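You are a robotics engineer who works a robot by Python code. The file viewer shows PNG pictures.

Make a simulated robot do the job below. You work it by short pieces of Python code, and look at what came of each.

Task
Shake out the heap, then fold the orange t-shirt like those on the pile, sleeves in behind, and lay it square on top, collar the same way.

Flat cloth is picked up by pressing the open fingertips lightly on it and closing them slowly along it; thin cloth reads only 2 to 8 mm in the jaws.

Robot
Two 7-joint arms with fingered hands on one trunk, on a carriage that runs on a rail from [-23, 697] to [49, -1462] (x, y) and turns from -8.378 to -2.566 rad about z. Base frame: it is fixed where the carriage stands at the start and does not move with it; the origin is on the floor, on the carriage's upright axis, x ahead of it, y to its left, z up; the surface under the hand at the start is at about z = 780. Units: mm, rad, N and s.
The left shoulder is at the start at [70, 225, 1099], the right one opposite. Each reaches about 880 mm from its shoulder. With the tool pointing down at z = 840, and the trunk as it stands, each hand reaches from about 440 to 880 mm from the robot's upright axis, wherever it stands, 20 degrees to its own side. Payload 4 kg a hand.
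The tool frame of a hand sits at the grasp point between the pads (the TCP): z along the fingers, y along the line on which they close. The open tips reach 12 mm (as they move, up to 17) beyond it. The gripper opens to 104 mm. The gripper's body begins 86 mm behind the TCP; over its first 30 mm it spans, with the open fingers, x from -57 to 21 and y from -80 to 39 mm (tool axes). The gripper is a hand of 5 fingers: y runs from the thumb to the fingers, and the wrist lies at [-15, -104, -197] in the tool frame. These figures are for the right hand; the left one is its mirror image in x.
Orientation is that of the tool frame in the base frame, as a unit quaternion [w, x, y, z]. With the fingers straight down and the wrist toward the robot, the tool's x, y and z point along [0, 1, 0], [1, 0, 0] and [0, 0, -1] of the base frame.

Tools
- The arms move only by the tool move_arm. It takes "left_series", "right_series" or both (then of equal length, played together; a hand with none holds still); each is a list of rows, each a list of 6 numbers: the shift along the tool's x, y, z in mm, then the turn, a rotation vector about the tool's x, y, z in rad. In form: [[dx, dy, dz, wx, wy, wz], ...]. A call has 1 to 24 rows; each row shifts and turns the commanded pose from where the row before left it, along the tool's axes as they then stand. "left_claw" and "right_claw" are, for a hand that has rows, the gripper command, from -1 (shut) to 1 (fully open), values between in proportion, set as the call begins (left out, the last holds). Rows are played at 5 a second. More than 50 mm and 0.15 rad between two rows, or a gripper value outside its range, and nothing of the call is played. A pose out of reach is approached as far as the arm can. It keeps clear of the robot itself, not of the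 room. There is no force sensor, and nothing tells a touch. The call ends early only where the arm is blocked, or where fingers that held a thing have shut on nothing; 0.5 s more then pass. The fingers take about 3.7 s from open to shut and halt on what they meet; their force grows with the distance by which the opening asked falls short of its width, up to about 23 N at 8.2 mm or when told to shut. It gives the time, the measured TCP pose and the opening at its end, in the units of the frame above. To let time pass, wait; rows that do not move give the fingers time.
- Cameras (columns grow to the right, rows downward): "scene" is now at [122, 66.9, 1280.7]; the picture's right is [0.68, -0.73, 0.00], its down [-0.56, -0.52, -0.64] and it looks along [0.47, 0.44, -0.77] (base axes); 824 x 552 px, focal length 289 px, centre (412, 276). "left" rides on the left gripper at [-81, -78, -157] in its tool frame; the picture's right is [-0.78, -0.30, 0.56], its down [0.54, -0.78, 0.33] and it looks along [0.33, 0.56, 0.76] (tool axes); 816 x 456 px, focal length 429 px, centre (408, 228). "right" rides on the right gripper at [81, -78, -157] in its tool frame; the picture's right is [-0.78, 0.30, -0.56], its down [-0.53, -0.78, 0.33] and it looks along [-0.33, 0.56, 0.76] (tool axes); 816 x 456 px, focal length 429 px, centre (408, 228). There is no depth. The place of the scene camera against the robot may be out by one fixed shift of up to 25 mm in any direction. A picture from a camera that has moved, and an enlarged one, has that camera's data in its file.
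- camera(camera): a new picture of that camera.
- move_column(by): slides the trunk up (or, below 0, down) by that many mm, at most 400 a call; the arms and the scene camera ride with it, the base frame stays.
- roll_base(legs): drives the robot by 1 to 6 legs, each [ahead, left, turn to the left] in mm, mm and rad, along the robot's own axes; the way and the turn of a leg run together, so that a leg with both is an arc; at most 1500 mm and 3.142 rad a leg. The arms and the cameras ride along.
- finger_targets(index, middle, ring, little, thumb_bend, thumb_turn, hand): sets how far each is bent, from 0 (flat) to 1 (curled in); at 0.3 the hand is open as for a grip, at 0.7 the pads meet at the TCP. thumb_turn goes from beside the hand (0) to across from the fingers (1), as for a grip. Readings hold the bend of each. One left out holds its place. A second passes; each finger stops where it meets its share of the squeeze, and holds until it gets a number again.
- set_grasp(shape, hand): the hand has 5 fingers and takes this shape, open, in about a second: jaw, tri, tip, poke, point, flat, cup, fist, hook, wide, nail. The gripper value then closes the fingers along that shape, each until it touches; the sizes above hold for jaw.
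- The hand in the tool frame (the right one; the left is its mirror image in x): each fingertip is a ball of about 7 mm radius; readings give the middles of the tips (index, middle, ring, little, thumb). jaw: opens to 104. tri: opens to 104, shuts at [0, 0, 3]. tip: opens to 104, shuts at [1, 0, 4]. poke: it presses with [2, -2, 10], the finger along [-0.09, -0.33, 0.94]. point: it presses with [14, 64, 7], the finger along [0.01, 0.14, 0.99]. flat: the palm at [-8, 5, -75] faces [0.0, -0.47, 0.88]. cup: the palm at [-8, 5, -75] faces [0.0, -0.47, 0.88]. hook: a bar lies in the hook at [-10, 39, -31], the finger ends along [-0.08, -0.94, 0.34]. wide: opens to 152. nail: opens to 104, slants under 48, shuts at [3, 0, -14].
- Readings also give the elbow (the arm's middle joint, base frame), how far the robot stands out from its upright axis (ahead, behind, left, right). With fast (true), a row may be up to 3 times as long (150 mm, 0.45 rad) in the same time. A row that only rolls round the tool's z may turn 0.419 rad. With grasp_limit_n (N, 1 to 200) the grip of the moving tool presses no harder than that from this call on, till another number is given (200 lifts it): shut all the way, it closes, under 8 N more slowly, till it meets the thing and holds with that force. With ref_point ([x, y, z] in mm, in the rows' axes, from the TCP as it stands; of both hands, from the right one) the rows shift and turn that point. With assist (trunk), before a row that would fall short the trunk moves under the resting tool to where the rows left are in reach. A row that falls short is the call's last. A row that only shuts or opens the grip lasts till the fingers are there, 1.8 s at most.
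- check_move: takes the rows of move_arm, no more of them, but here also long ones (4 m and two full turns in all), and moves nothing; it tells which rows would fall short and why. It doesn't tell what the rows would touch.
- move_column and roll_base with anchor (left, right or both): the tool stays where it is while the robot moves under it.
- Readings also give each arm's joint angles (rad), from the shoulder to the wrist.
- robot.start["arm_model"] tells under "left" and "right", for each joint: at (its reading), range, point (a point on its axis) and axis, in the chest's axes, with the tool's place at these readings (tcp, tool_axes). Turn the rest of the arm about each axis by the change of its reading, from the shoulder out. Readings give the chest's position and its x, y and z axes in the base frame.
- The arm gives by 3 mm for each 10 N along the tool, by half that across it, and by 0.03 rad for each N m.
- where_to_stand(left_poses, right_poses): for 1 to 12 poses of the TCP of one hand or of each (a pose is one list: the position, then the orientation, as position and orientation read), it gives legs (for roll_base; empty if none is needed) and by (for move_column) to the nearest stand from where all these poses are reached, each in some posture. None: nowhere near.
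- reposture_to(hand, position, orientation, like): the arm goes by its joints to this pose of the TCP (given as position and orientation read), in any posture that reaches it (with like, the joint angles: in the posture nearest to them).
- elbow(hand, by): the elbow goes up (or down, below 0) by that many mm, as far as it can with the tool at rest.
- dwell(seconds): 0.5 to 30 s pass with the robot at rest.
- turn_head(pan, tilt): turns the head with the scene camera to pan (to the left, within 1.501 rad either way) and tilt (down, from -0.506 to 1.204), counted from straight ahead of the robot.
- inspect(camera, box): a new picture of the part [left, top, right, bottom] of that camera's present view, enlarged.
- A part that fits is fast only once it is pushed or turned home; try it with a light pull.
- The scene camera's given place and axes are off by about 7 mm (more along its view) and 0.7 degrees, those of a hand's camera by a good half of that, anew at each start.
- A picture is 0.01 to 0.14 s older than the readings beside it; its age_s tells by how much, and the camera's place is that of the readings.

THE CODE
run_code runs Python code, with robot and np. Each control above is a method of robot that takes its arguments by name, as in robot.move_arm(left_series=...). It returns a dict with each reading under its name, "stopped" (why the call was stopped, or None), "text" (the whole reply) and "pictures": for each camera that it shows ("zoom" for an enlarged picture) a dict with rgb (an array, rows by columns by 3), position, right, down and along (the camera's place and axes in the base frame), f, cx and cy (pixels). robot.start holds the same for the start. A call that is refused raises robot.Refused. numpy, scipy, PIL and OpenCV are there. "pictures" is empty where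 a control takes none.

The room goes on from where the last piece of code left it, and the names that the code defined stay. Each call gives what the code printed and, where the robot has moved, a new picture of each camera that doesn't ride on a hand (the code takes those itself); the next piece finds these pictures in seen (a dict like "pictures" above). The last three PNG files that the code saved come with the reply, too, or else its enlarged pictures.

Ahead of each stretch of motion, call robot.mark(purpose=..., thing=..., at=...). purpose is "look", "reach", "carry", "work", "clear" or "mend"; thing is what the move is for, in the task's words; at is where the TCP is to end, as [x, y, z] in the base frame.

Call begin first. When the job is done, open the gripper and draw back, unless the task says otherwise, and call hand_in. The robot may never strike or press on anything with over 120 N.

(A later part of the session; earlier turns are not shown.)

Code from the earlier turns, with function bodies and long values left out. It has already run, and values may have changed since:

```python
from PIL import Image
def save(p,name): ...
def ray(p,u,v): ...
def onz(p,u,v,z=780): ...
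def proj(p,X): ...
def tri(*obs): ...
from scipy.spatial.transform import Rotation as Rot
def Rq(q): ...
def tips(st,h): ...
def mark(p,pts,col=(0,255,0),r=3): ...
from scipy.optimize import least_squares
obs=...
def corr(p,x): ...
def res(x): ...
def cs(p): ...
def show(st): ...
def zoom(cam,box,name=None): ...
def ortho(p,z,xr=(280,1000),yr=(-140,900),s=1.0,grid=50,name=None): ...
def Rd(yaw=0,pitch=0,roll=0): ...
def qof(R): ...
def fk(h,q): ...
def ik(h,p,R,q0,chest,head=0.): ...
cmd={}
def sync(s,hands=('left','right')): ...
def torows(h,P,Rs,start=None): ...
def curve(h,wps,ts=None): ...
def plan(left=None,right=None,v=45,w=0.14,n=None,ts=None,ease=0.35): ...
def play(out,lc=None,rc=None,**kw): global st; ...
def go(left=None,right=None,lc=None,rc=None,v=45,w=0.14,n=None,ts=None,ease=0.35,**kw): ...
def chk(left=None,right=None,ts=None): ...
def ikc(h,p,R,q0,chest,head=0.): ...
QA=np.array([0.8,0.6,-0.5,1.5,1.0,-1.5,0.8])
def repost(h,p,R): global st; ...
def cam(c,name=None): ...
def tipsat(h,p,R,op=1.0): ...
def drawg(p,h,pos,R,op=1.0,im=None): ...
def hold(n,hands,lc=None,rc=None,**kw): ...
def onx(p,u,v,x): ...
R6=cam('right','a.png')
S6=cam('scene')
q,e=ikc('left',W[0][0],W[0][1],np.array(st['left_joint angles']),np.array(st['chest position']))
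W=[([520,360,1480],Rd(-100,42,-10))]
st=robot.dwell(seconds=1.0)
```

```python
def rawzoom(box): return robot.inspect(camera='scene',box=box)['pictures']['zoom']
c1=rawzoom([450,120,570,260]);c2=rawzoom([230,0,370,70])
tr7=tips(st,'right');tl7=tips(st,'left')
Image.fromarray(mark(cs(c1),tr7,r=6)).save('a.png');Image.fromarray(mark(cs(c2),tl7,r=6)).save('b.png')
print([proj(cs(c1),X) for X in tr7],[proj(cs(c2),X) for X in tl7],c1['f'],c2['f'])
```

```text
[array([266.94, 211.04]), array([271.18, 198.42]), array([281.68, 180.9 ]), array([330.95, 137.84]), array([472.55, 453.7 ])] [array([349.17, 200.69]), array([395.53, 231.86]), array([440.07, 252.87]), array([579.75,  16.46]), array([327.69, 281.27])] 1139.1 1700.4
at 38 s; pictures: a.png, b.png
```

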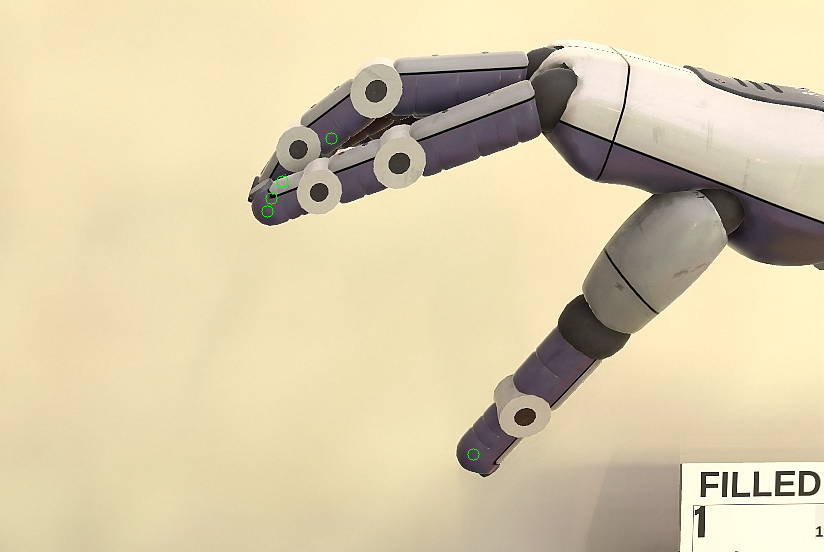

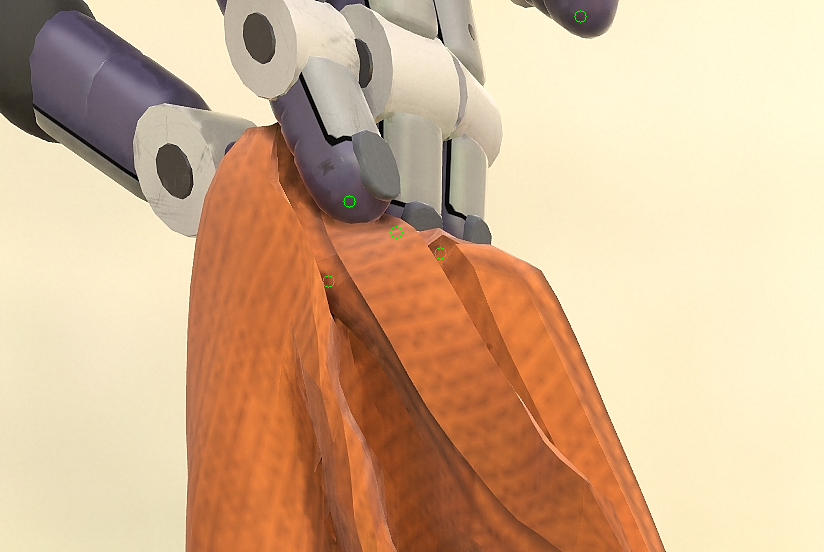

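```python
obs2=obs+[(c1,tr7[0],(272,205)),(c1,tr7[4],(477,453)),(c2,tl7[0],(352,186)),(c2,tl7[3],(587,5))]
def corr2(p,x):
    q=dict(p); A=np.array([p['right'],p['down'],p['along']]).T
    A2=A@Rot.from_rotvec(x[3:6]).as_matrix()
    q['right'],q['down'],q['along']=A2.T
    q['position']=np.array(p['position'])+x[:3]+A@x[6:9];q['raw']=p
    return q
def res(x):
    r=[(proj(corr2(p,x),X)-uv)/3 for p,X,uv in obs2]
    return np.concatenate(r+[x[:3]/15,x[3:6]/0.008,x[6:]/5])
f=least_squares(res,np.zeros(9));print(f.x[:3],f.x[3:6]*57.3,f.x[6:],res(f.x)*3);xs2=f.x
def cs(p): return corr2(p,xs2)
def ch_(p,h):
    q=dict(p); q['cy']=p['cy']+p['f']*{'left':5,'right':20}[h]/1780; return q
def cam(c,name=None):
    p=robot.camera(camera=c)['pictures'][c]
    p=cs(p) if c=='scene' else ch_(p,c)
    if name: save(p,name)
    return p
def zoom(c,box,name=None):
    p=robot.inspect(camera=c,box=[int(b) for b in box])['pictures']['zoom']
    p=cs(p) if c=='scene' else ch_(p,c)
    if name: save(p,name)
    return p
Za=zoom('scene',[220,0,440,160]);Zb=zoom('scene',[220,130,460,300]);Zr1=zoom('right',[230,0,430,140]);Zr2=zoom('right',[150,110,400,290])
print('A armhole',tri((Zr1,455,172),(Za,500,465)))
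print('A armhole near side',tri((Zr1,425,178),(Za,460,497)))
print('B armhole',tri((Zr1,268,345),(Zb,435,200)))
print('B2 armhole',tri((Zr1,180,385),(Zb,385,250)))
print('A sleeve tip',tri((Zr2,292,258),(Zb,490,400)),tri((Zr2,365,280),(Zb,540,350)))
print('B sleeve tip',tri((Zr2,260,385),(Zb,475,472)))
print('B sleeve low',tri((Zr2,185,295),(Zb,440,490)))
```

```text
[ -3.25  -7.49 -17.92] [0.4  0.39 0.  ] [-0.87  4.03 -0.71] [-1.71  2.62  1.28 -3.81  2.93 -1.36 -4.75  0.31  1.26 -1.16  0.88  3.1   0.91  1.41 -1.82 -4.94 -0.92  2.85  0.38 -0.4   2.    0.78 -0.87  0.56 -0.65 -1.5
 -3.58  2.63  2.52  0.02 -0.52  2.42 -0.43]
A armhole (array([ 507.51,  300.61, 1387.74]), [1.9, 1.9])
A armhole near side (array([ 505.75,  314.  , 1380.99]), [0.6, 0.6])
B armhole (array([ 498.04,  315.41, 1328.9 ]), [0.2, 0.2])
B2 armhole (array([ 491.55,  335.17, 1309.33]), [2.3, 2.3])
A sleeve tip (array([ 504.45,  303.56, 1237.99]), [1.7, 1.7]) (array([ 520.73,  282.27, 1251.53]), [3.7, 3.7])
B sleeve tip (array([ 522.64,  317.43, 1188.06]), [1.9, 1.9])
B sleeve low (array([ 489.12,  326.76, 1201.91]), [1.2, 1.2])
at 38 s; pictures: 075_zoom.png, 076_zoom.png, 077_zoom.png
```

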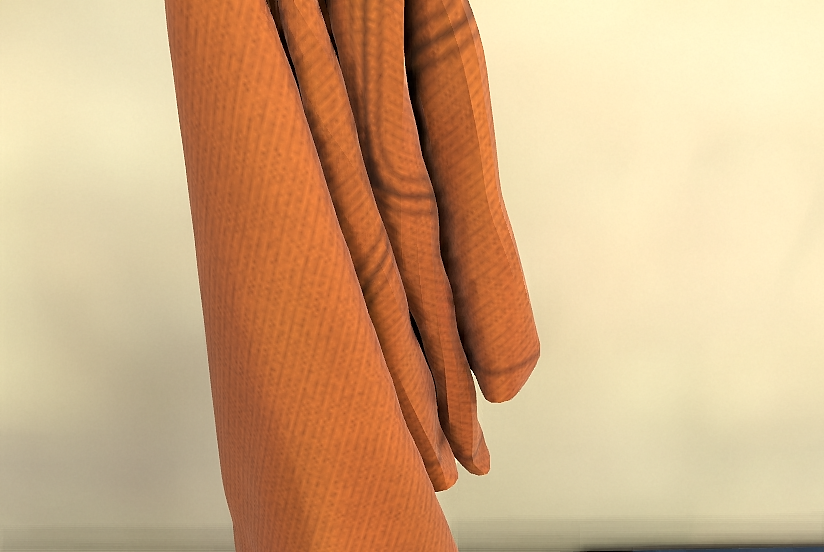

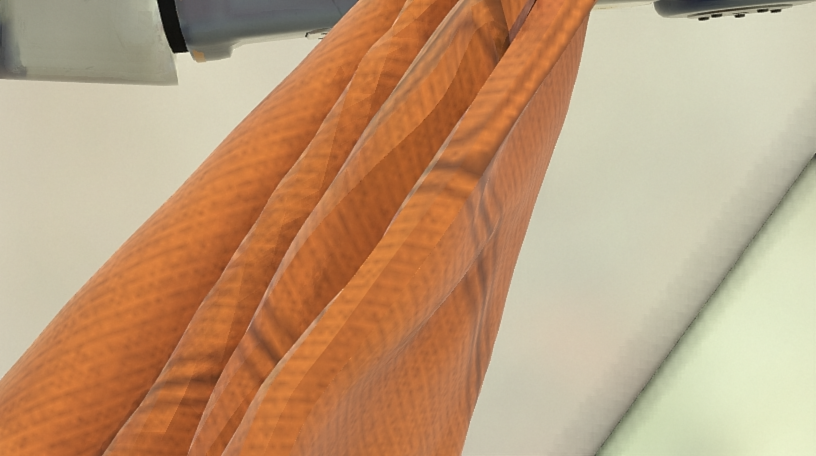

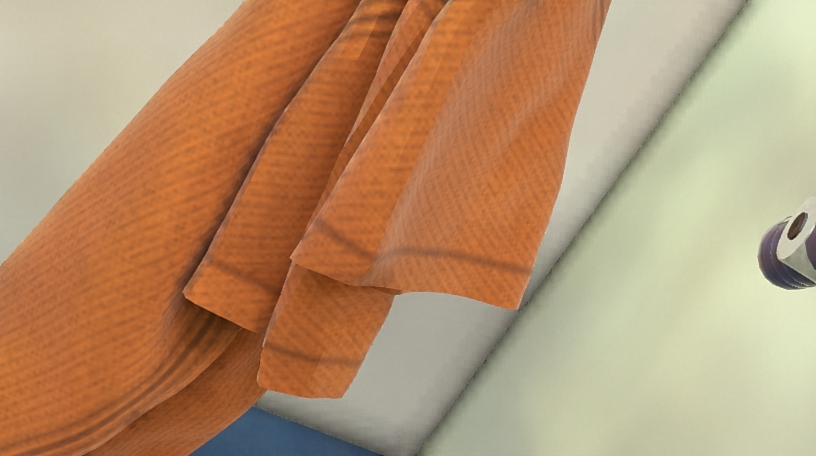

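```python
for z_ in (1230,1245,1260): print(onz(Zr2,520,308,z_))
for z_ in (1310,1330,1350): print('seam',onz(Zr1,472,400,z_))
print('B collar corner',tri((Zr1,497,35),(Za,440,360)))
# slices: where the ridges cross z=1385 in both pictures
def ridge_plane(p,uv1,uv2):
    o,d1=ray(p,*uv1);_,d2=ray(p,*uv2);n=np.cross(d1,d2);return n/np.linalg.norm(n),o
def atz(pl1,pl2,z):
    A=np.array([pl1[0],pl2[0],[0,0,1]]);return np.linalg.solve(A,[pl1[0]@pl1[1],pl2[0]@pl2[1],z])
for z_ in (1400,1385,1370):
    print('A',atz(ridge_plane(Zr1,(560,20),(440,200)),ridge_plane(Za,(440,290),(510,470)),z_),'B',atz(ridge_plane(Zr1,(455,60),(300,250)),ridge_plane(Za,(425,400),(425,550)),z_))
def Rside(h,head,down):
    zt=np.array([np.cos(np.radians(head))*np.cos(np.radians(down)),np.sin(np.radians(head))*np.cos(np.radians(down)),-np.sin(np.radians(down))])
    yt=np.array([np.sin(np.radians(head)),-np.cos(np.radians(head)),0])*(1 if h=='right' else -1)
    return np.array([np.cross(yt,zt),yt,zt]).T
for hd in (45,55,65):
    q,e=ikc('right',[515,312,1385],Rside('right',hd,15),np.array(st['right_joint angles']),np.array(st['chest position']));print(hd,q,e,fk('right',q)[2][6]+st['chest position'])
show(st)
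```

```text
[ 616.7   390.96 1230.  ]
[ 593.28  341.2  1245.  ]
[ 569.86  291.44 1260.  ]
seam [1038.36 1650.52 1310.  ]
seam [ 772.06  928.28 1330.  ]
seam [ 505.75  206.03 1350.  ]
B collar corner (array([ 501.73,  314.72, 1417.77]), [1.5, 1.5])
A [ 507.77  301.13 1400.  ] B [ 497.81  320.9  1400.  ]
A [ 506.55  295.96 1385.  ] B [ 496.9   322.92 1385.  ]
A [ 505.32  290.79 1370.  ] B [ 495.99  324.93 1370.  ]
45 [ 1.71  0.22 -1.12  2.06  0.49 -1.87  2.67] 0.07939214544963777 [ 357.12  255.   1410.23]
55 [ 1.58  0.28 -0.99  2.1   0.5  -1.71  2.51] 0.05766352789737397 [ 369.4   228.46 1410.22]
65 [ 1.49  0.34 -0.88  2.11  0.59 -1.52  2.35] 0.040559755235009126 [ 386.1   204.45 1410.22]
time 37.4
stopped None
left_position [521.8, 357.8, 1478.5]
left_orientation [0.346, 0.924, -0.114, -0.115]
left_grip_width 0.0
right_position [540.7, 110.2, 1299.6]
right_orientation [0.049, 0.123, 0.916, 0.38]
right_grip_width 103.9
left_joint angles [1.794, 0.37, -0.684, 0.754, 2.416, -1.791, -0.672]
right_joint angles [1.094, 0.789, -0.468, 1.689, 2.059, -1.107, -0.574]
left_elbow [372.0, 582.0, 1336.0]
right_elbow [288.0, -214.0, 1153.0]
robot x, y, heading [-9.2, 247.2, 0.004]
chest position [-8.1, 245.9, 1249.8]
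at 38 s; pictures: none, as the robot has not moved
```

```python
RA=Rside('right',62,15);Aest=np.array([536,283.5,1392.])
Wr=[(Aest-55*RA[:,2]+5*RA[:,1],RA)];Wl=[([528.3,347.4,1480],Rd(-80,42,-10))]
chk(left=Wl,right=Wr)
robot.mark(purpose='reach',thing='the shoulder of the orange t-shirt',at=list(Wr[-1][0]))
go(left=Wl,right=Wr,rc=-0.4)
R8=cam('right','a.png');S8=cam('scene')
Zr=zoom('right',[330,100,630,380],'b.png');Za=zoom('scene',[260,20,480,190],'c.png')
show(st)
```

```text
every row is in reach
left fingertips at the last pose, as now bent (base frame): [[524.0, 340.0, 1479.0], [538.0, 342.0, 1475.0], [557.0, 347.0, 1475.0], [578.0, 326.0, 1509.0], [528.0, 350.0, 1469.0]]
right fingertips at the last pose, as now bent (base frame): [[570.0, 211.0, 1411.0], [570.0, 207.0, 1394.0], [566.0, 200.0, 1379.0], [553.0, 181.0, 1369.0], [466.0, 264.0, 1406.0]]
left [530.2, 345.5, 1478.5] err [ 1.9 -1.9 -1.5] ang 0.006 grip 0.0 rows 17 chest z 1249.0 t 41.6
right [516.5, 234.9, 1406.6] err [1.03 0.65 0.36] ang 0.010 grip 31.5 rows 17 chest z 1249.0 t 41.6
time 41.6
stopped None
left_position [530.2, 345.5, 1478.5]
left_orientation [0.361, 0.93, 0.051, -0.052]
left_grip_width 0.0
right_position [516.5, 234.9, 1406.6]
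right_orientation [-0.313, 0.683, 0.405, 0.521]
right_grip_width 31.5
left_joint angles [1.724, 0.559, -0.737, 1.154, 2.285, -1.396, -0.452]
right_joint angles [1.456, 0.468, -0.712, 2.164, 0.703, -1.581, 2.257]
left_elbow [352.0, 640.0, 1309.0]
right_elbow [371.0, -121.0, 1228.0]
robot x, y, heading [-9.2, 247.2, 0.004]
chest position [-8.1, 246.2, 1249.0]
at 42 s; pictures: scene, a.png, b.png, c.png
```

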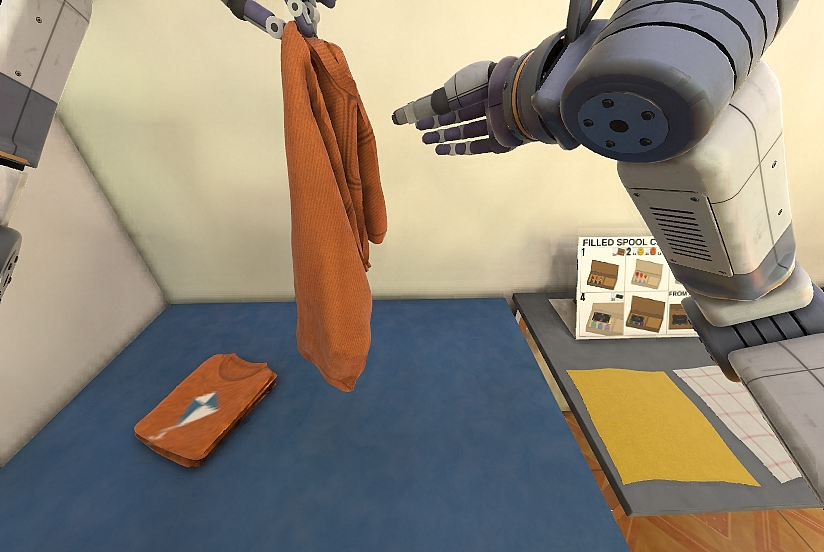

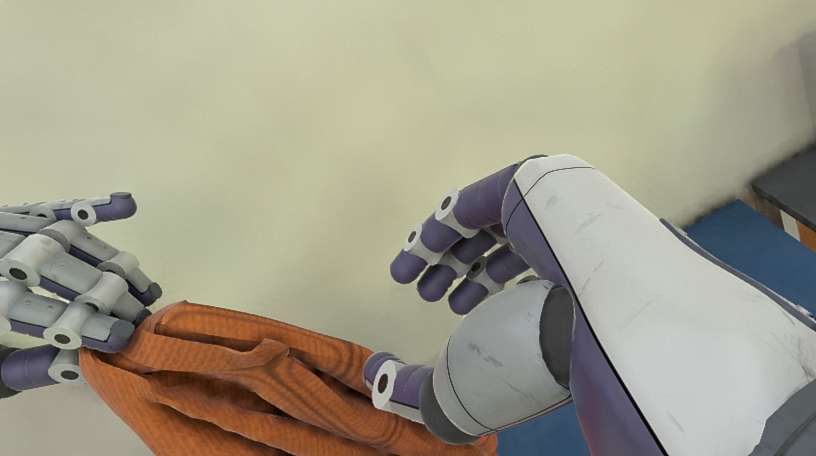

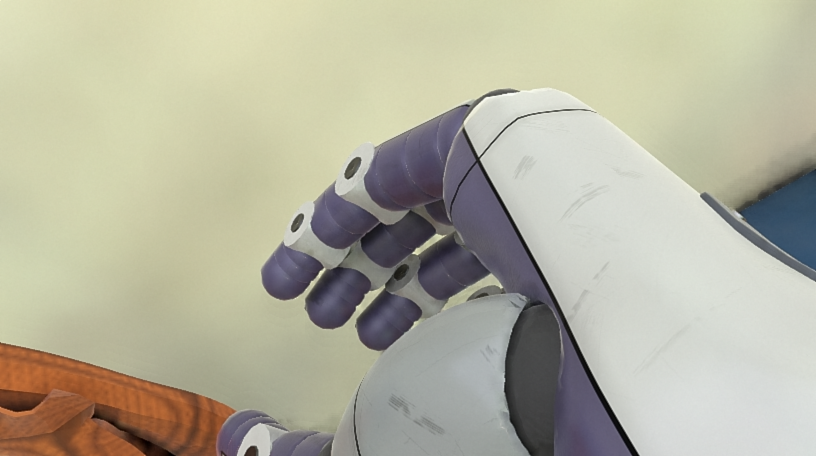

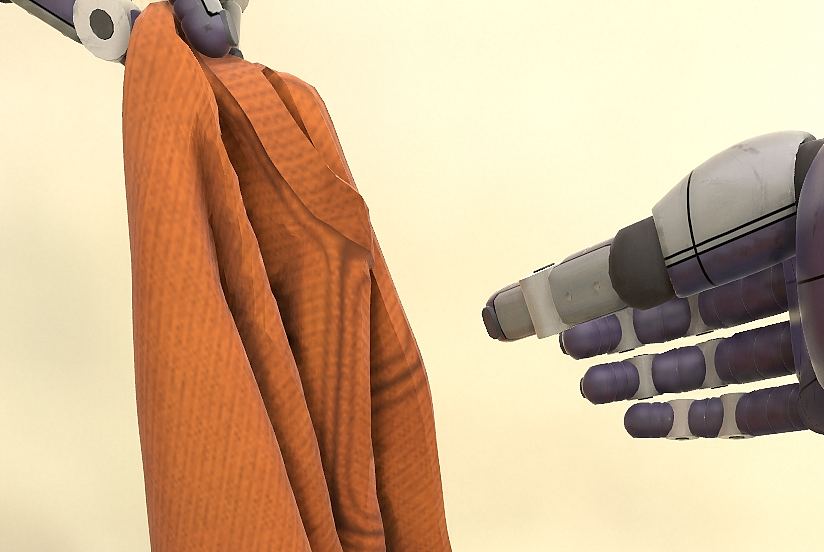

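```python
Zr=zoom('right',[150,280,450,456],'a.png')
def intool(h,X): return Rq(st[h+'_orientation']).T@(np.array(X)-st[h+'_position'])
for nm,a,b in [('A seam',(R8,352,350),(Za,415,362)),('B collar',(R8,290,347),(Za,372,262)),('B seam',(R8,385,430),(Za,375,535)),('A collar',(R8,186,302),(Za,312,88))]:
    X,e=tri(a,b);print(nm,X,e,intool('right',X))
print(st['right_fingertips'])
```

```text
A seam [ 534.73  285.17 1387.82] [1.3, 1.3] [-4.36 -7.79 55.97]
B collar [ 524.89  296.42 1419.75] [1.2, 1.2] [ 27.74 -21.98  52.68]
B seam [ 520.01  305.97 1330.85] [1.9, 1.9] [-56.53 -30.32  81.77]
A collar [ 531.86  312.4  1467.4 ] [0.3, 0.3] [ 78.28 -23.72  57.01]
[[6.4, 22.9, 3.4], [-11.0, 22.8, 4.5], [-27.6, 23.3, 0.2], [-42.2, 25.0, -12.1], [0.2, -24.1, 2.9]]
at 42 s; pictures: a.png
```

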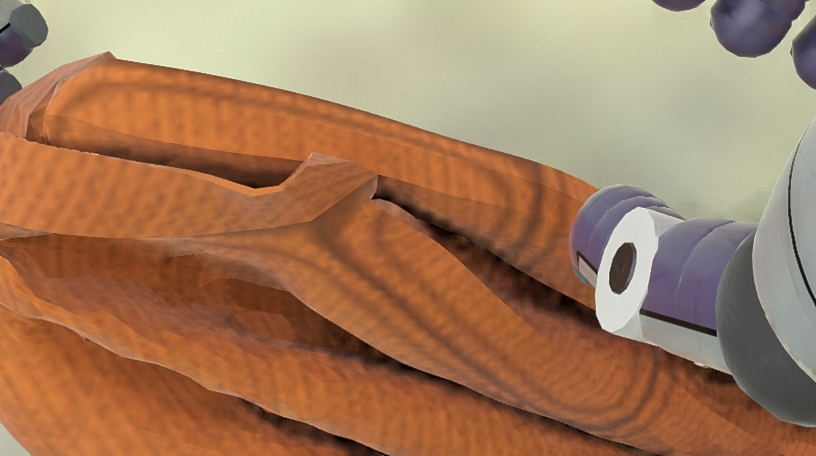

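```python
p0,R_=cmd['right']
T=p0+R_@np.array([-2,4,73.])
robot.mark(purpose='reach',thing='the shoulder of the orange t-shirt',at=list(T))
go(right=[(T,R_)],v=20)
Zr=zoom('right',[230,190,560,440],'a.png');Za=zoom('scene',[290,50,450,180],'b.png')
```

```text
right [553.5, 295.2, 1384.9] err [ 1.63  1.03 -0.51] ang 0.007 grip 31.5 rows 5 chest z 1249.0 t 43.9
at 44 s; pictures: scene, a.png, b.png
```

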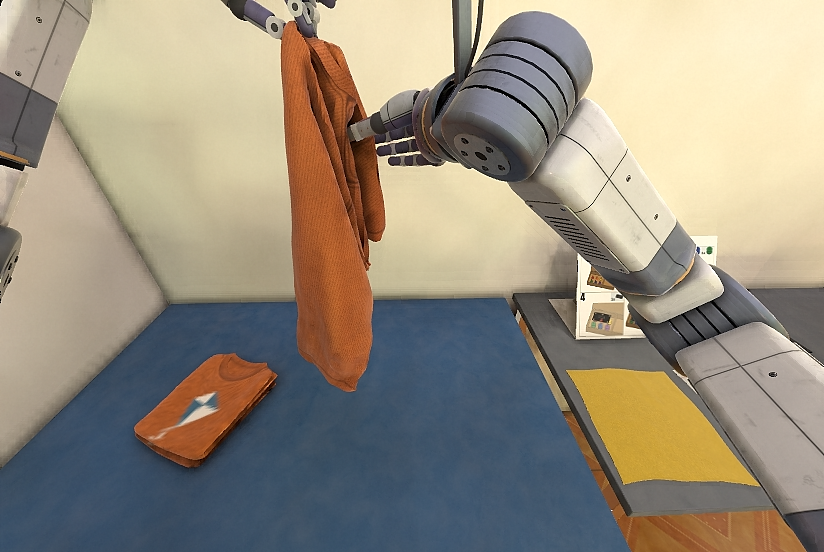

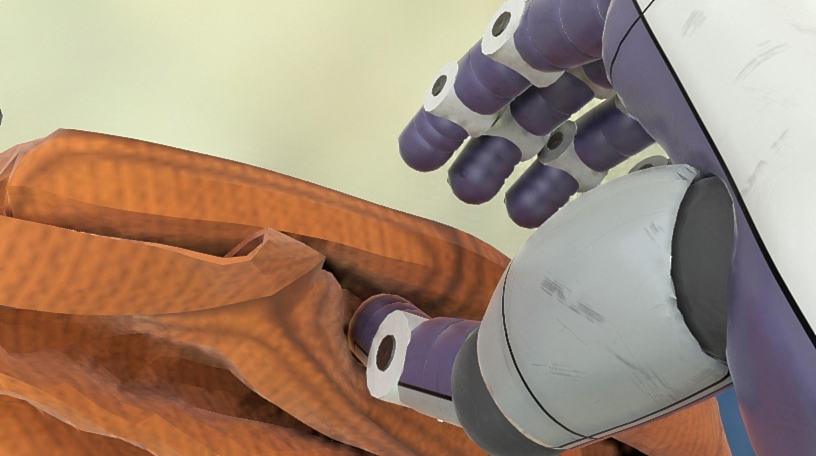

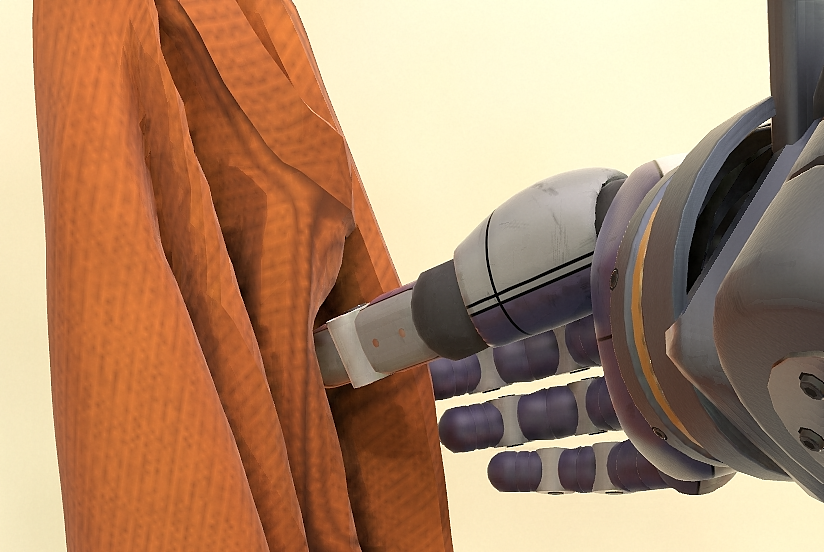

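```python
p0,R_=cmd['right']
go(right=[(p0+R_@np.array([0,-3,4.]),R_)],n=4,rc=-1)
hold(1,['right'],rc=-1)
print(st['right_bend'],st['right_fingertips'])
Zr=zoom('right',[230,190,560,440],'a.png');Za=zoom('scene',[290,50,450,180],'b.png')
```

```text
right [552.7, 298.7, 1384.0] err [ 1.67 -0.29 -0.37] ang 0.008 grip 0.0 rows 4 chest z 1249.0 t 45.5
right [552.6, 298.8, 1384.0] err [ 1.57 -0.19 -0.37] ang 0.008 grip 0.0 rows 1 chest z 1249.0 t 46.3
[0.69, 0.71, 0.72, 0.72, 0.7, 1.0] [[6.3, 2.9, 3.7], [-11.9, 2.1, 4.1], [-27.3, -1.0, 0.6], [-42.6, 1.6, -12.0], [-1.5, -8.4, 3.0]]
at 47 s; pictures: scene, a.png, b.png
```

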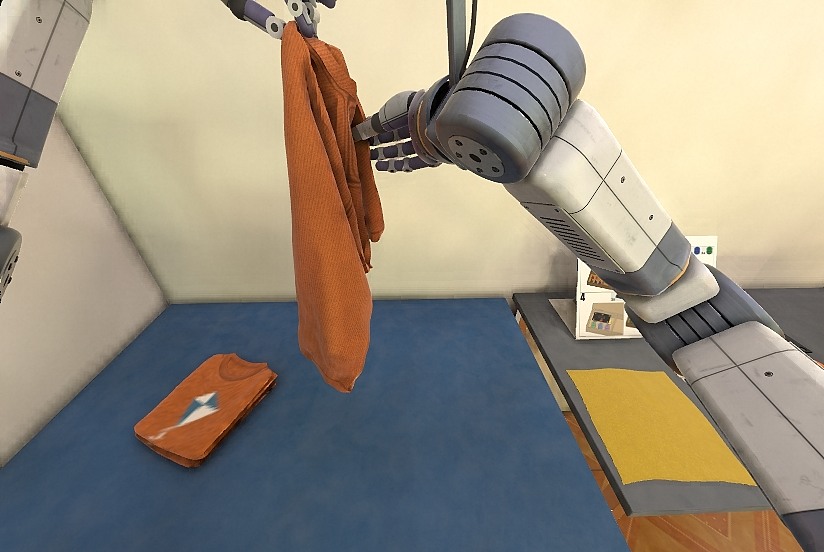

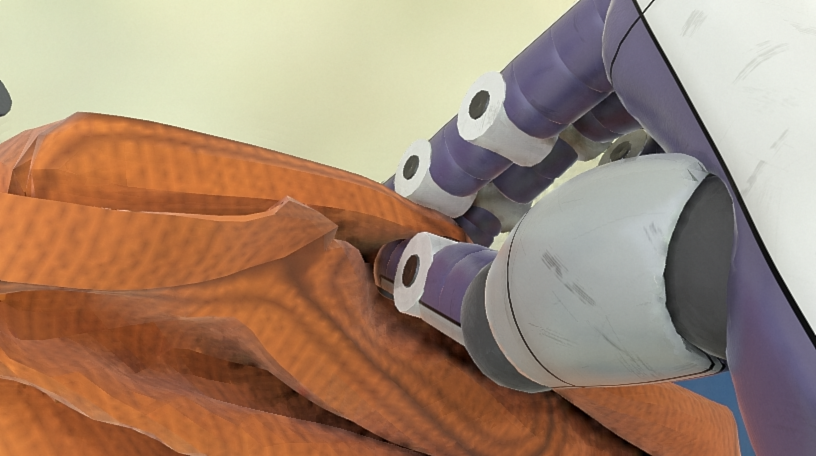

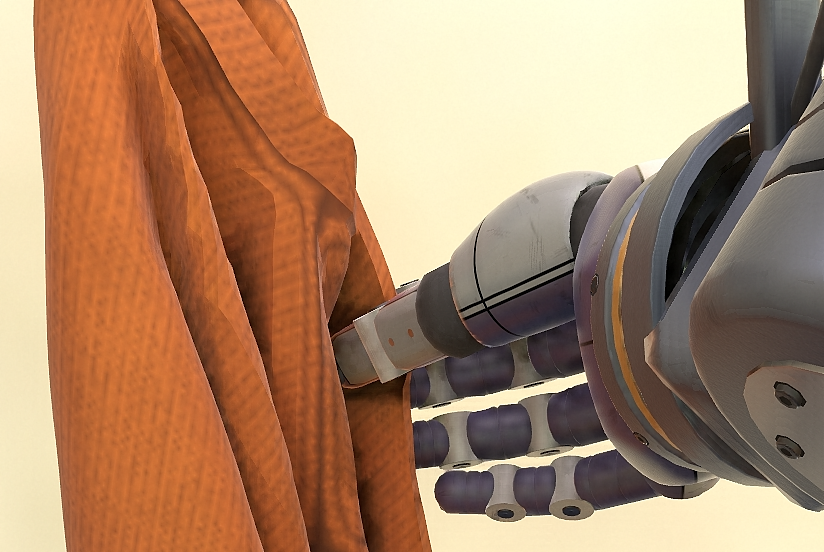

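```python
Wr=[([552,268,1405],Rside('right',70,32)),([550,250,1440],Rside('right',80,50))]
Wl=[([533,347,1465],Rd(-78,42,-10)),([536,350,1445],Rd(-76,42,-10))]
chk(left=Wl,right=Wr,ts=[.5,1])
robot.mark(purpose='work',thing='take the orange t-shirt by its shoulders',at=Wr[-1][0])
go(left=Wl,right=Wr,ts=[.5,1],w=0.11)
Zr=cam('right','a.png');Za=zoom('scene',[250,0,500,190],'b.png')
```

```text
every row is in reach
left fingertips at the last pose, as now bent (base frame): [[532.0, 342.0, 1444.0], [545.0, 345.0, 1440.0], [564.0, 351.0, 1440.0], [587.0, 332.0, 1473.0], [535.0, 353.0, 1434.0]]
right fingertips at the last pose, as now bent (base frame): [[557.0, 256.0, 1441.0], [553.0, 245.0, 1429.0], [547.0, 230.0, 1421.0], [546.0, 210.0, 1422.0], [544.0, 253.0, 1437.0]]
left [538.0, 348.2, 1443.9] err [ 2.  -1.8 -1.1] ang 0.006 grip 0.0 rows 9 chest z 1249.9 t 49.1
right [551.6, 250.5, 1439.6] err [ 1.6  0.5 -0.4] ang 0.002 grip 0.0 rows 9 chest z 1249.9 t 49.1
at 50 s; pictures: scene, a.png, b.png
```

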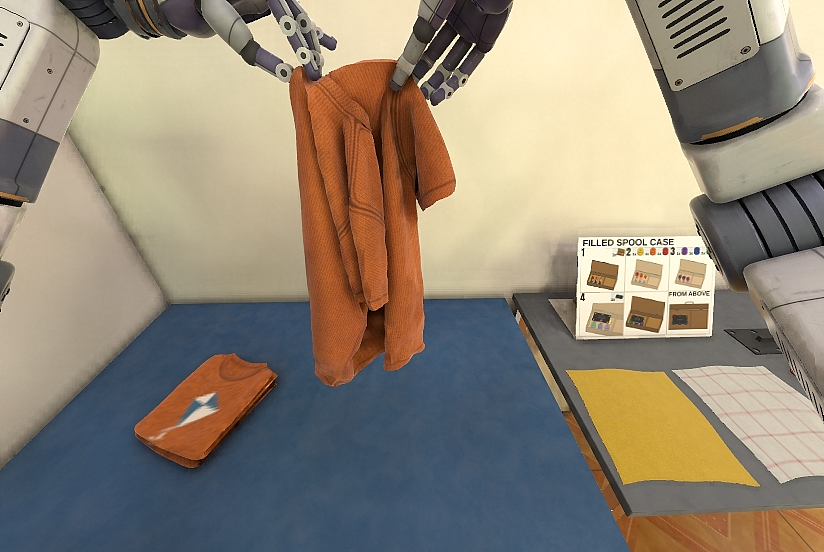

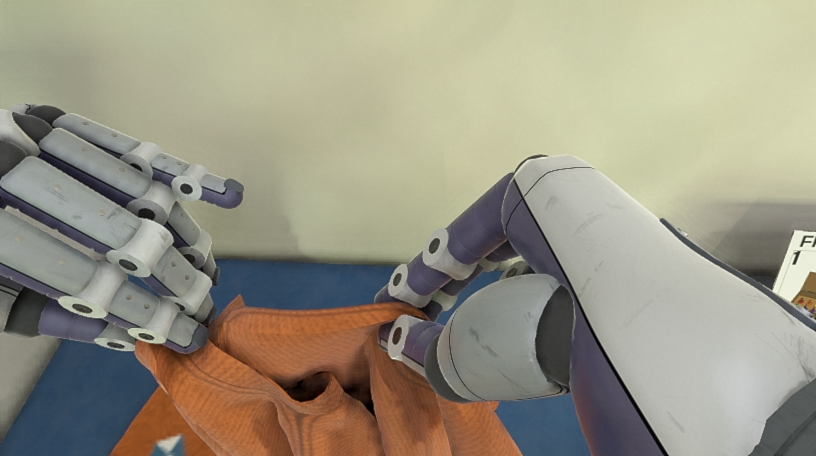

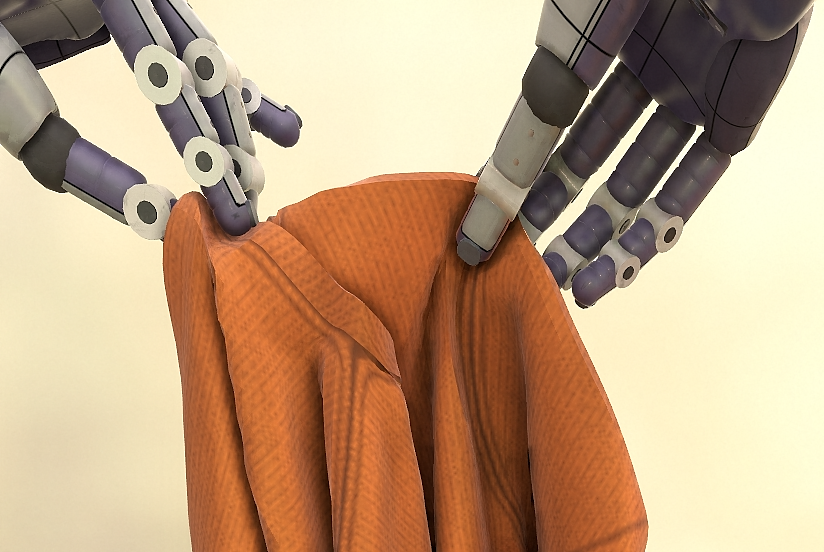

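```python
robot.mark(purpose='clear',thing='the collar of the orange t-shirt',at=[525,420,1460])
hold(1,['left'],lc=-0.35)
go(left=[([525,420,1462],Rd(-70,42,-15))],v=30)
Za=zoom('scene',[250,40,520,260],'b.png')
```

```text
left [537.9, 347.9, 1444.2] err [ 1.9 -2.1 -0.8] ang 0.006 grip 34.3 rows 1 chest z 1249.9 t 50.7
left [527.3, 417.7, 1461.4] err [ 2.3 -2.3 -0.6] ang 0.007 grip 34.5 rows 4 chest z 1248.6 t 52.2
at 52 s; pictures: scene, b.png
```

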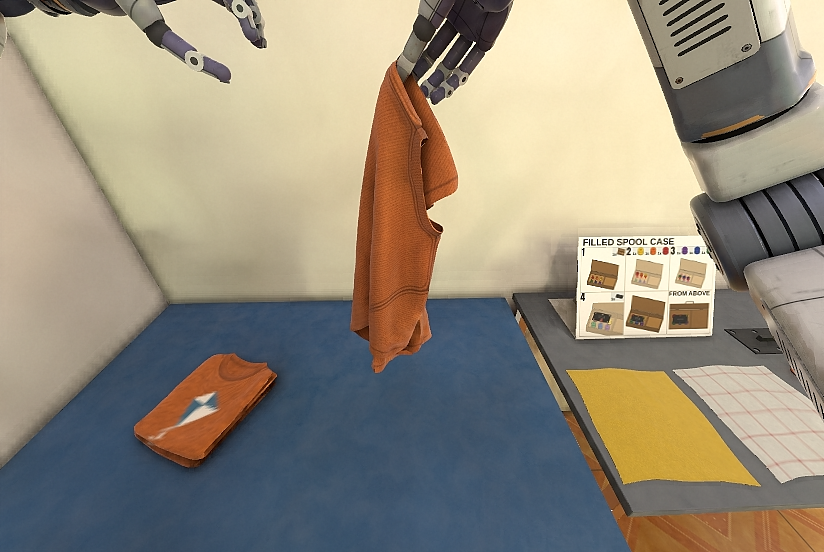

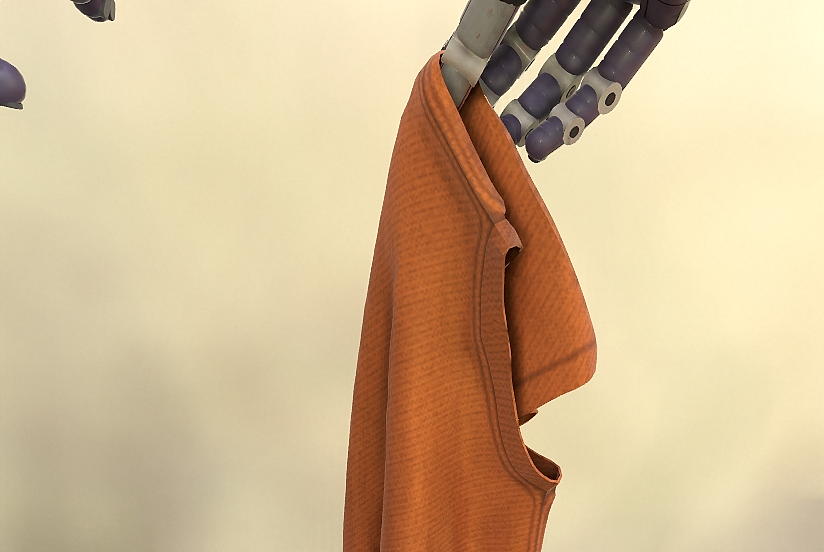

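```python
ch=np.array(st['chest position'])
for hd in (30,10,-10):
  for y in (200,120):
    for dn in (35,50):
      q,e=ikc('right',[580,y,1440],Rside('right',hd,dn),np.array(st['right_joint angles']),ch);print(hd,y,dn,q,'%.0f'%e)
for hd in (0,-20,-40):
    q,e=ikc('left',[510,220,1170],Rside('left',hd,5),QA,ch);print('L',hd,q,'%.0f'%e,fk('left',q)[2][3]+ch)
Zb=zoom('scene',[320,200,500,390],'b.png')
```

```text
30 200 35 [ 2.32  0.41 -1.57  1.68  1.19 -1.66  2.57] 0
30 200 50 [ 2.43  0.3  -1.7   1.45  1.45 -1.68  2.32] 0
30 120 35 [ 2.28  0.62 -1.53  1.79  1.16 -1.65  2.45] 0
30 120 50 [ 2.41  0.51 -1.68  1.57  1.4  -1.68  2.23] 0
10 200 35 [ 2.48  0.18 -1.81  1.5   1.36 -1.79  2.81] 0
10 200 50 [ 2.52  0.09 -1.89  1.26  1.59 -1.81  2.53] 0
10 120 35 [ 2.46  0.41 -1.79  1.66  1.28 -1.8   2.74] 0
10 120 50 [ 2.53  0.31 -1.89  1.43  1.52 -1.8   2.49] 0
-10 200 35 [ 2.54 -0.07 -2.03  1.22  1.57 -1.92  2.93] 0
-10 200 50 [ 2.52 -0.13 -2.07  0.96  1.73 -1.98  2.64] 0
-10 120 35 [ 2.57  0.16 -2.04  1.43  1.51 -1.89  2.93] 0
-10 120 50 [ 2.57  0.09 -2.09  1.2   1.69 -1.92  2.65] 0
L 0 [ 0.45 -0.34 -0.97  1.8  -1.43 -1.8   2.34] 0 [210.73 342.93 969.98]
L -20 [ 0.39 -0.17 -0.95  2.08 -1.13 -1.57  2.24] 0 [198.25 397.25 945.12]
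L -40 [ 0.36  0.01 -0.83  2.27 -0.71 -1.33  2.13] 0 [193.74 459.18 934.67]
at 55 s; pictures: b.png
```

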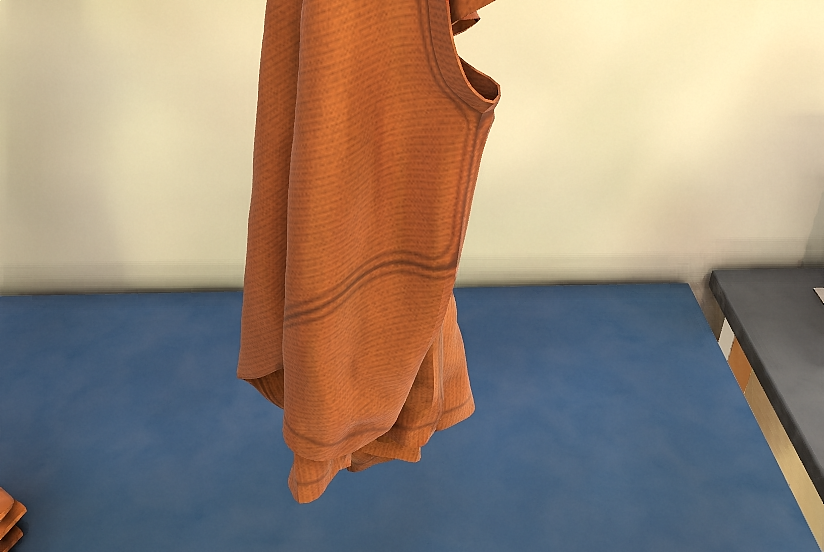

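```python
Wr=[([595,215,1440],Rside('right',8,48))]
Wl=[([450,405,1190],Rside('left',-42,8))]
chk(left=Wl,right=Wr)
```

```text
left hand would fall short: row 6, 7 (row 6: joint 4 at its end (1 is at the shoulder); short by 41.0 mm and 0.279 rad; the last pose is in reach with the trunk moved by 150.0 mm; with assist the robot looks for a place from which the rows are in reach)
left fingertips at the last pose, as now bent (base frame): [[471.0, 419.0, 1195.0], [469.0, 420.0, 1178.0], [465.0, 425.0, 1163.0], [456.0, 436.0, 1149.0], [436.0, 384.0, 1189.0]]
right fingertips at the last pose, as now bent (base frame): [[606.0, 212.0, 1441.0], [594.0, 211.0, 1430.0], [577.0, 213.0, 1420.0], [557.0, 207.0, 1420.0], [598.0, 222.0, 1438.0]]
at 56 s; pictures: scene
```

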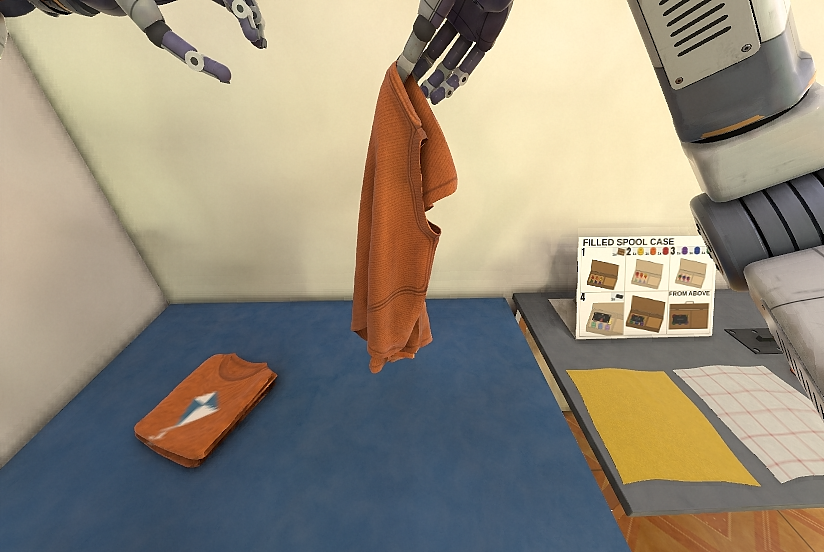

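```python
def ok(left=None,right=None,ts=None):
    out=plan(left,right,v=90,w=0.3,ts=ts,ease=0)
    r=robot.check_move(**{h+'_series':torows(h,*o)[:24] for h,o in out.items()})
    good=r['text'].startswith('every row')
    if not good: print(r['text'][:600])
    return good
Wr=[([640,175,1435],Rside('right',8,48))]
Wl=[([520,375,1185],Rside('left',-42,10))]
if ok(left=Wl,right=Wr):
    robot.mark(purpose='reach',thing='the other shoulder of the orange t-shirt',at=Wl[-1][0])
    go(left=Wl,right=Wr,w=0.11)
    st=robot.dwell(seconds=1.0)
    L9=cam('left','a.png');S9=cam('scene');show(st)
```

```text
left [521.0, 374.3, 1183.9] err [ 1.  -0.7 -1.1] ang 0.006 grip 34.5 rows 24 chest z 1248.9 t 61.7
right [641.8, 174.9, 1434.9] err [ 1.8 -0.1 -0.1] ang 0.002 grip 0.0 rows 24 chest z 1248.9 t 61.7
time 62.7
stopped None
left_position [520.4, 374.0, 1183.8]
left_orientation [0.598, 0.277, 0.716, -0.23]
left_grip_width 34.5
right_position [641.8, 174.6, 1434.9]
right_orientation [-0.024, 0.931, 0.065, 0.358]
right_grip_width 0.0
left_joint angles [0.585, 0.742, -0.689, 2.489, -0.084, -1.37, 2.419]
right_joint angles [2.257, 0.113, -1.635, 1.103, 1.197, -1.911, 2.414]
left_elbow [218.0, 691.0, 1041.0]
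right_elbow [326.0, 2.0, 1463.0]
robot x, y, heading [-9.2, 247.2, 0.004]
chest position [-8.0, 245.9, 1248.9]
at 63 s; pictures: scene, a.png
```

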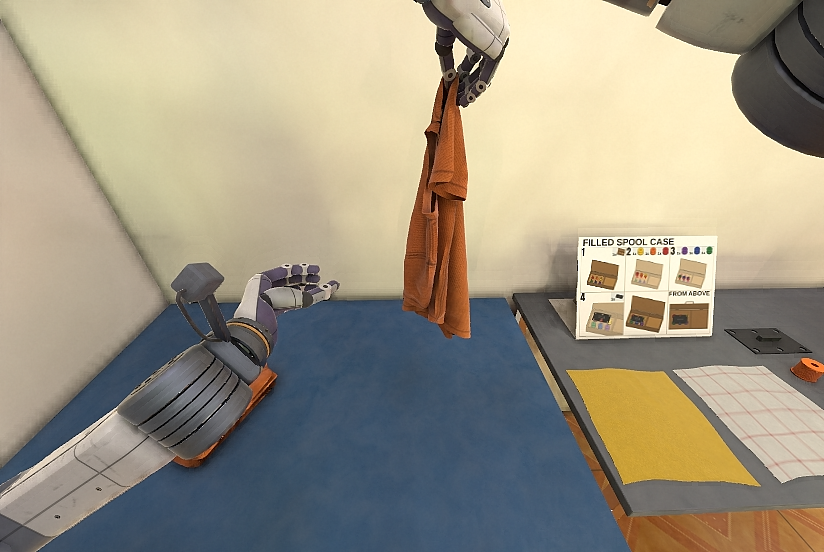

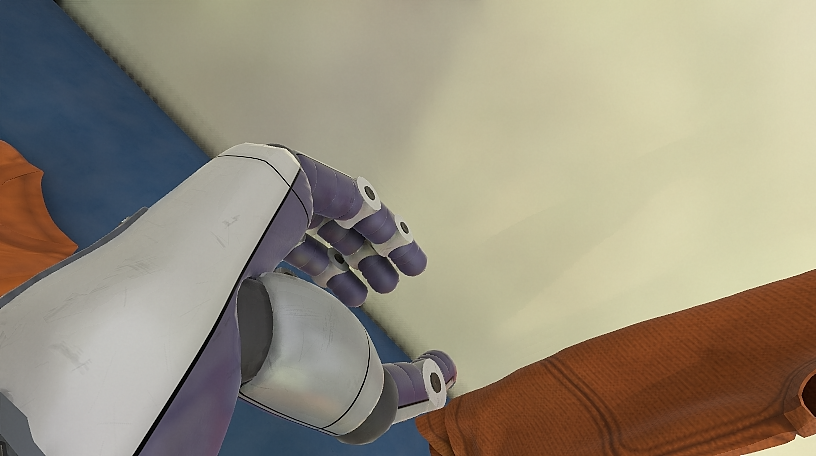

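```python
Zl=zoom('left',[500,270,816,456],'a.png');Za=zoom('scene',[360,160,520,345],'b.png');Zb=zoom('scene',[380,190,480,290],'c.png')
```

```text
at 63 s; pictures: a.png, b.png, c.png
```

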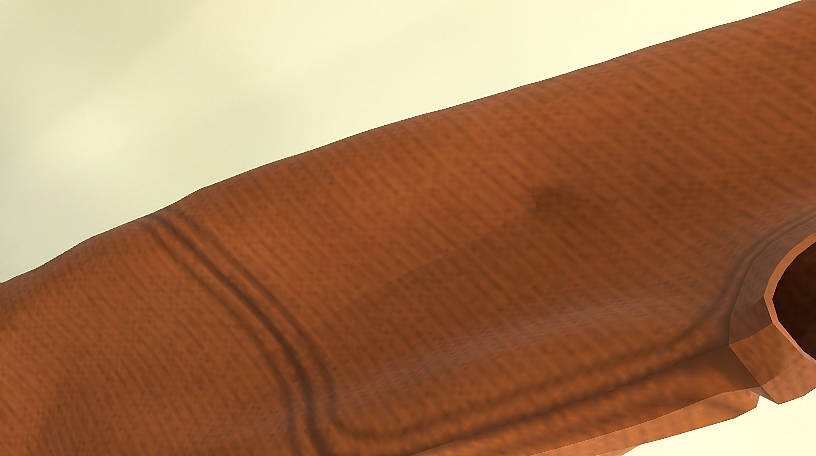

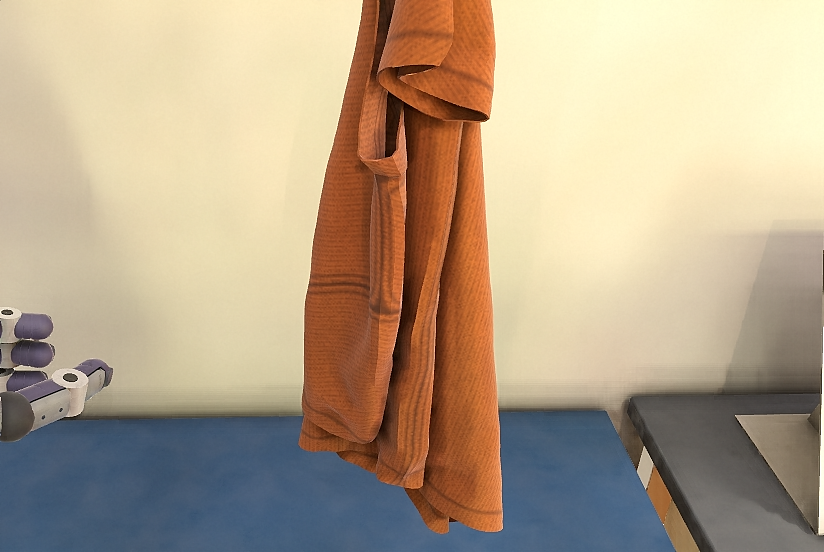

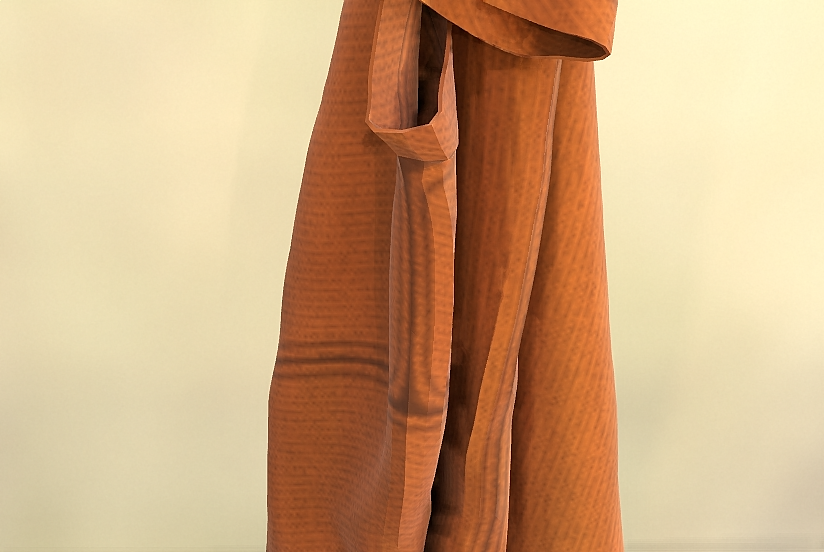

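```python
print('seam junction',tri((Zl,330,452),(Zb,408,410)))
print('collar corner',tri((Zl,778,402),(Zb,445,160)))
print('collar back',tri((Zl,770,300),(Zb,368,122)))
print('armhole far',tri((Zl,160,218),(Zb,277,362)))
print('armhole mid',tri((Zl,250,295),(Zb,350,355)))
```

```text
seam junction (array([ 591.55,  205.37, 1169.9 ]), [2.5, 2.5])
collar corner (array([ 570.92,  199.6 , 1262.95]), [0.9, 0.9])
collar back (array([ 570.68,  221.48, 1274.21]), [0.9, 0.9])
armhole far (array([ 652.77,  248.66, 1151.25]), [1.5, 1.5])
armhole mid (array([ 637.14,  222.86, 1163.17]), [1.6, 1.6])
at 63 s; pictures: none, as the robot has not moved
```

```python
Bp=np.array([589,202,1173.])
for hd in (-10,-18,-25):
    RBg=Rside('left',hd,-3)
    print(hd,ok(left=[(Bp-45*RBg[:,2],RBg),(Bp+22*RBg[:,2],RBg)]))
    q,e=ikc('left',Bp-45*RBg[:,2],RBg,np.array(st['left_joint angles']),np.array(st['chest position']));print(q,e)
```

```text
-10 True
[ 0.49 -0.22 -0.96  1.81 -1.3  -1.61  2.51] 0.059398450423352574
-18 True
[ 0.45 -0.14 -0.93  1.93 -1.18 -1.48  2.47] 0.0422490509988955
-25 True
[ 0.41 -0.07 -0.89  2.02 -1.06 -1.36  2.43] 0.03049260390895478
at 63 s; pictures: scene
```

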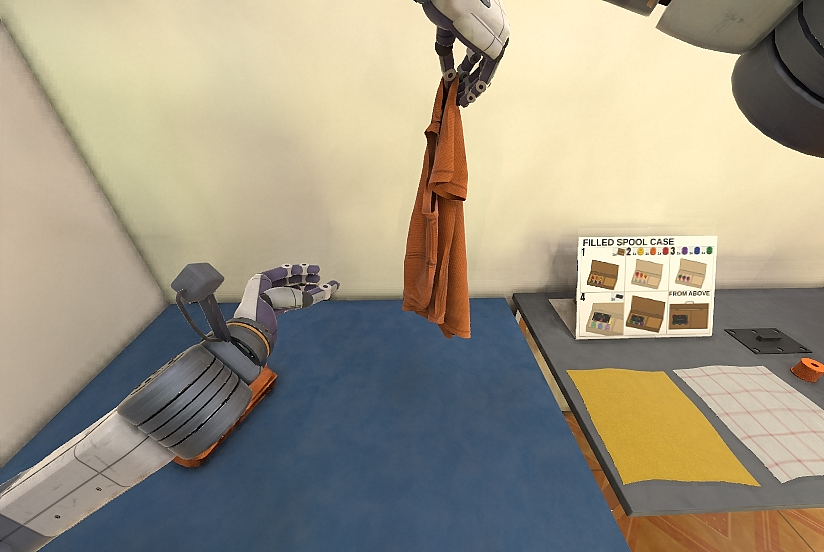

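```python
RBg=Rside('left',-10,-3)
robot.mark(purpose='reach',thing='the other shoulder of the orange t-shirt',at=list(Bp+22*RBg[:,2]))
go(left=[(Bp-50*RBg[:,2]+[0,45,3],Rside('left',-18,0)),(Bp-32*RBg[:,2],RBg)],lc=-0.25,v=35)
Zl=zoom('left',[330,200,700,456],'a.png');Zb=zoom('scene',[370,190,490,310],'c.png')
```

```text
left [558.6, 206.3, 1169.2] err [ 1.07 -1.25 -2.13] ang 0.006 grip 38.4 rows 7 chest z 1248.8 t 64.9
at 65 s; pictures: scene, a.png, c.png
```

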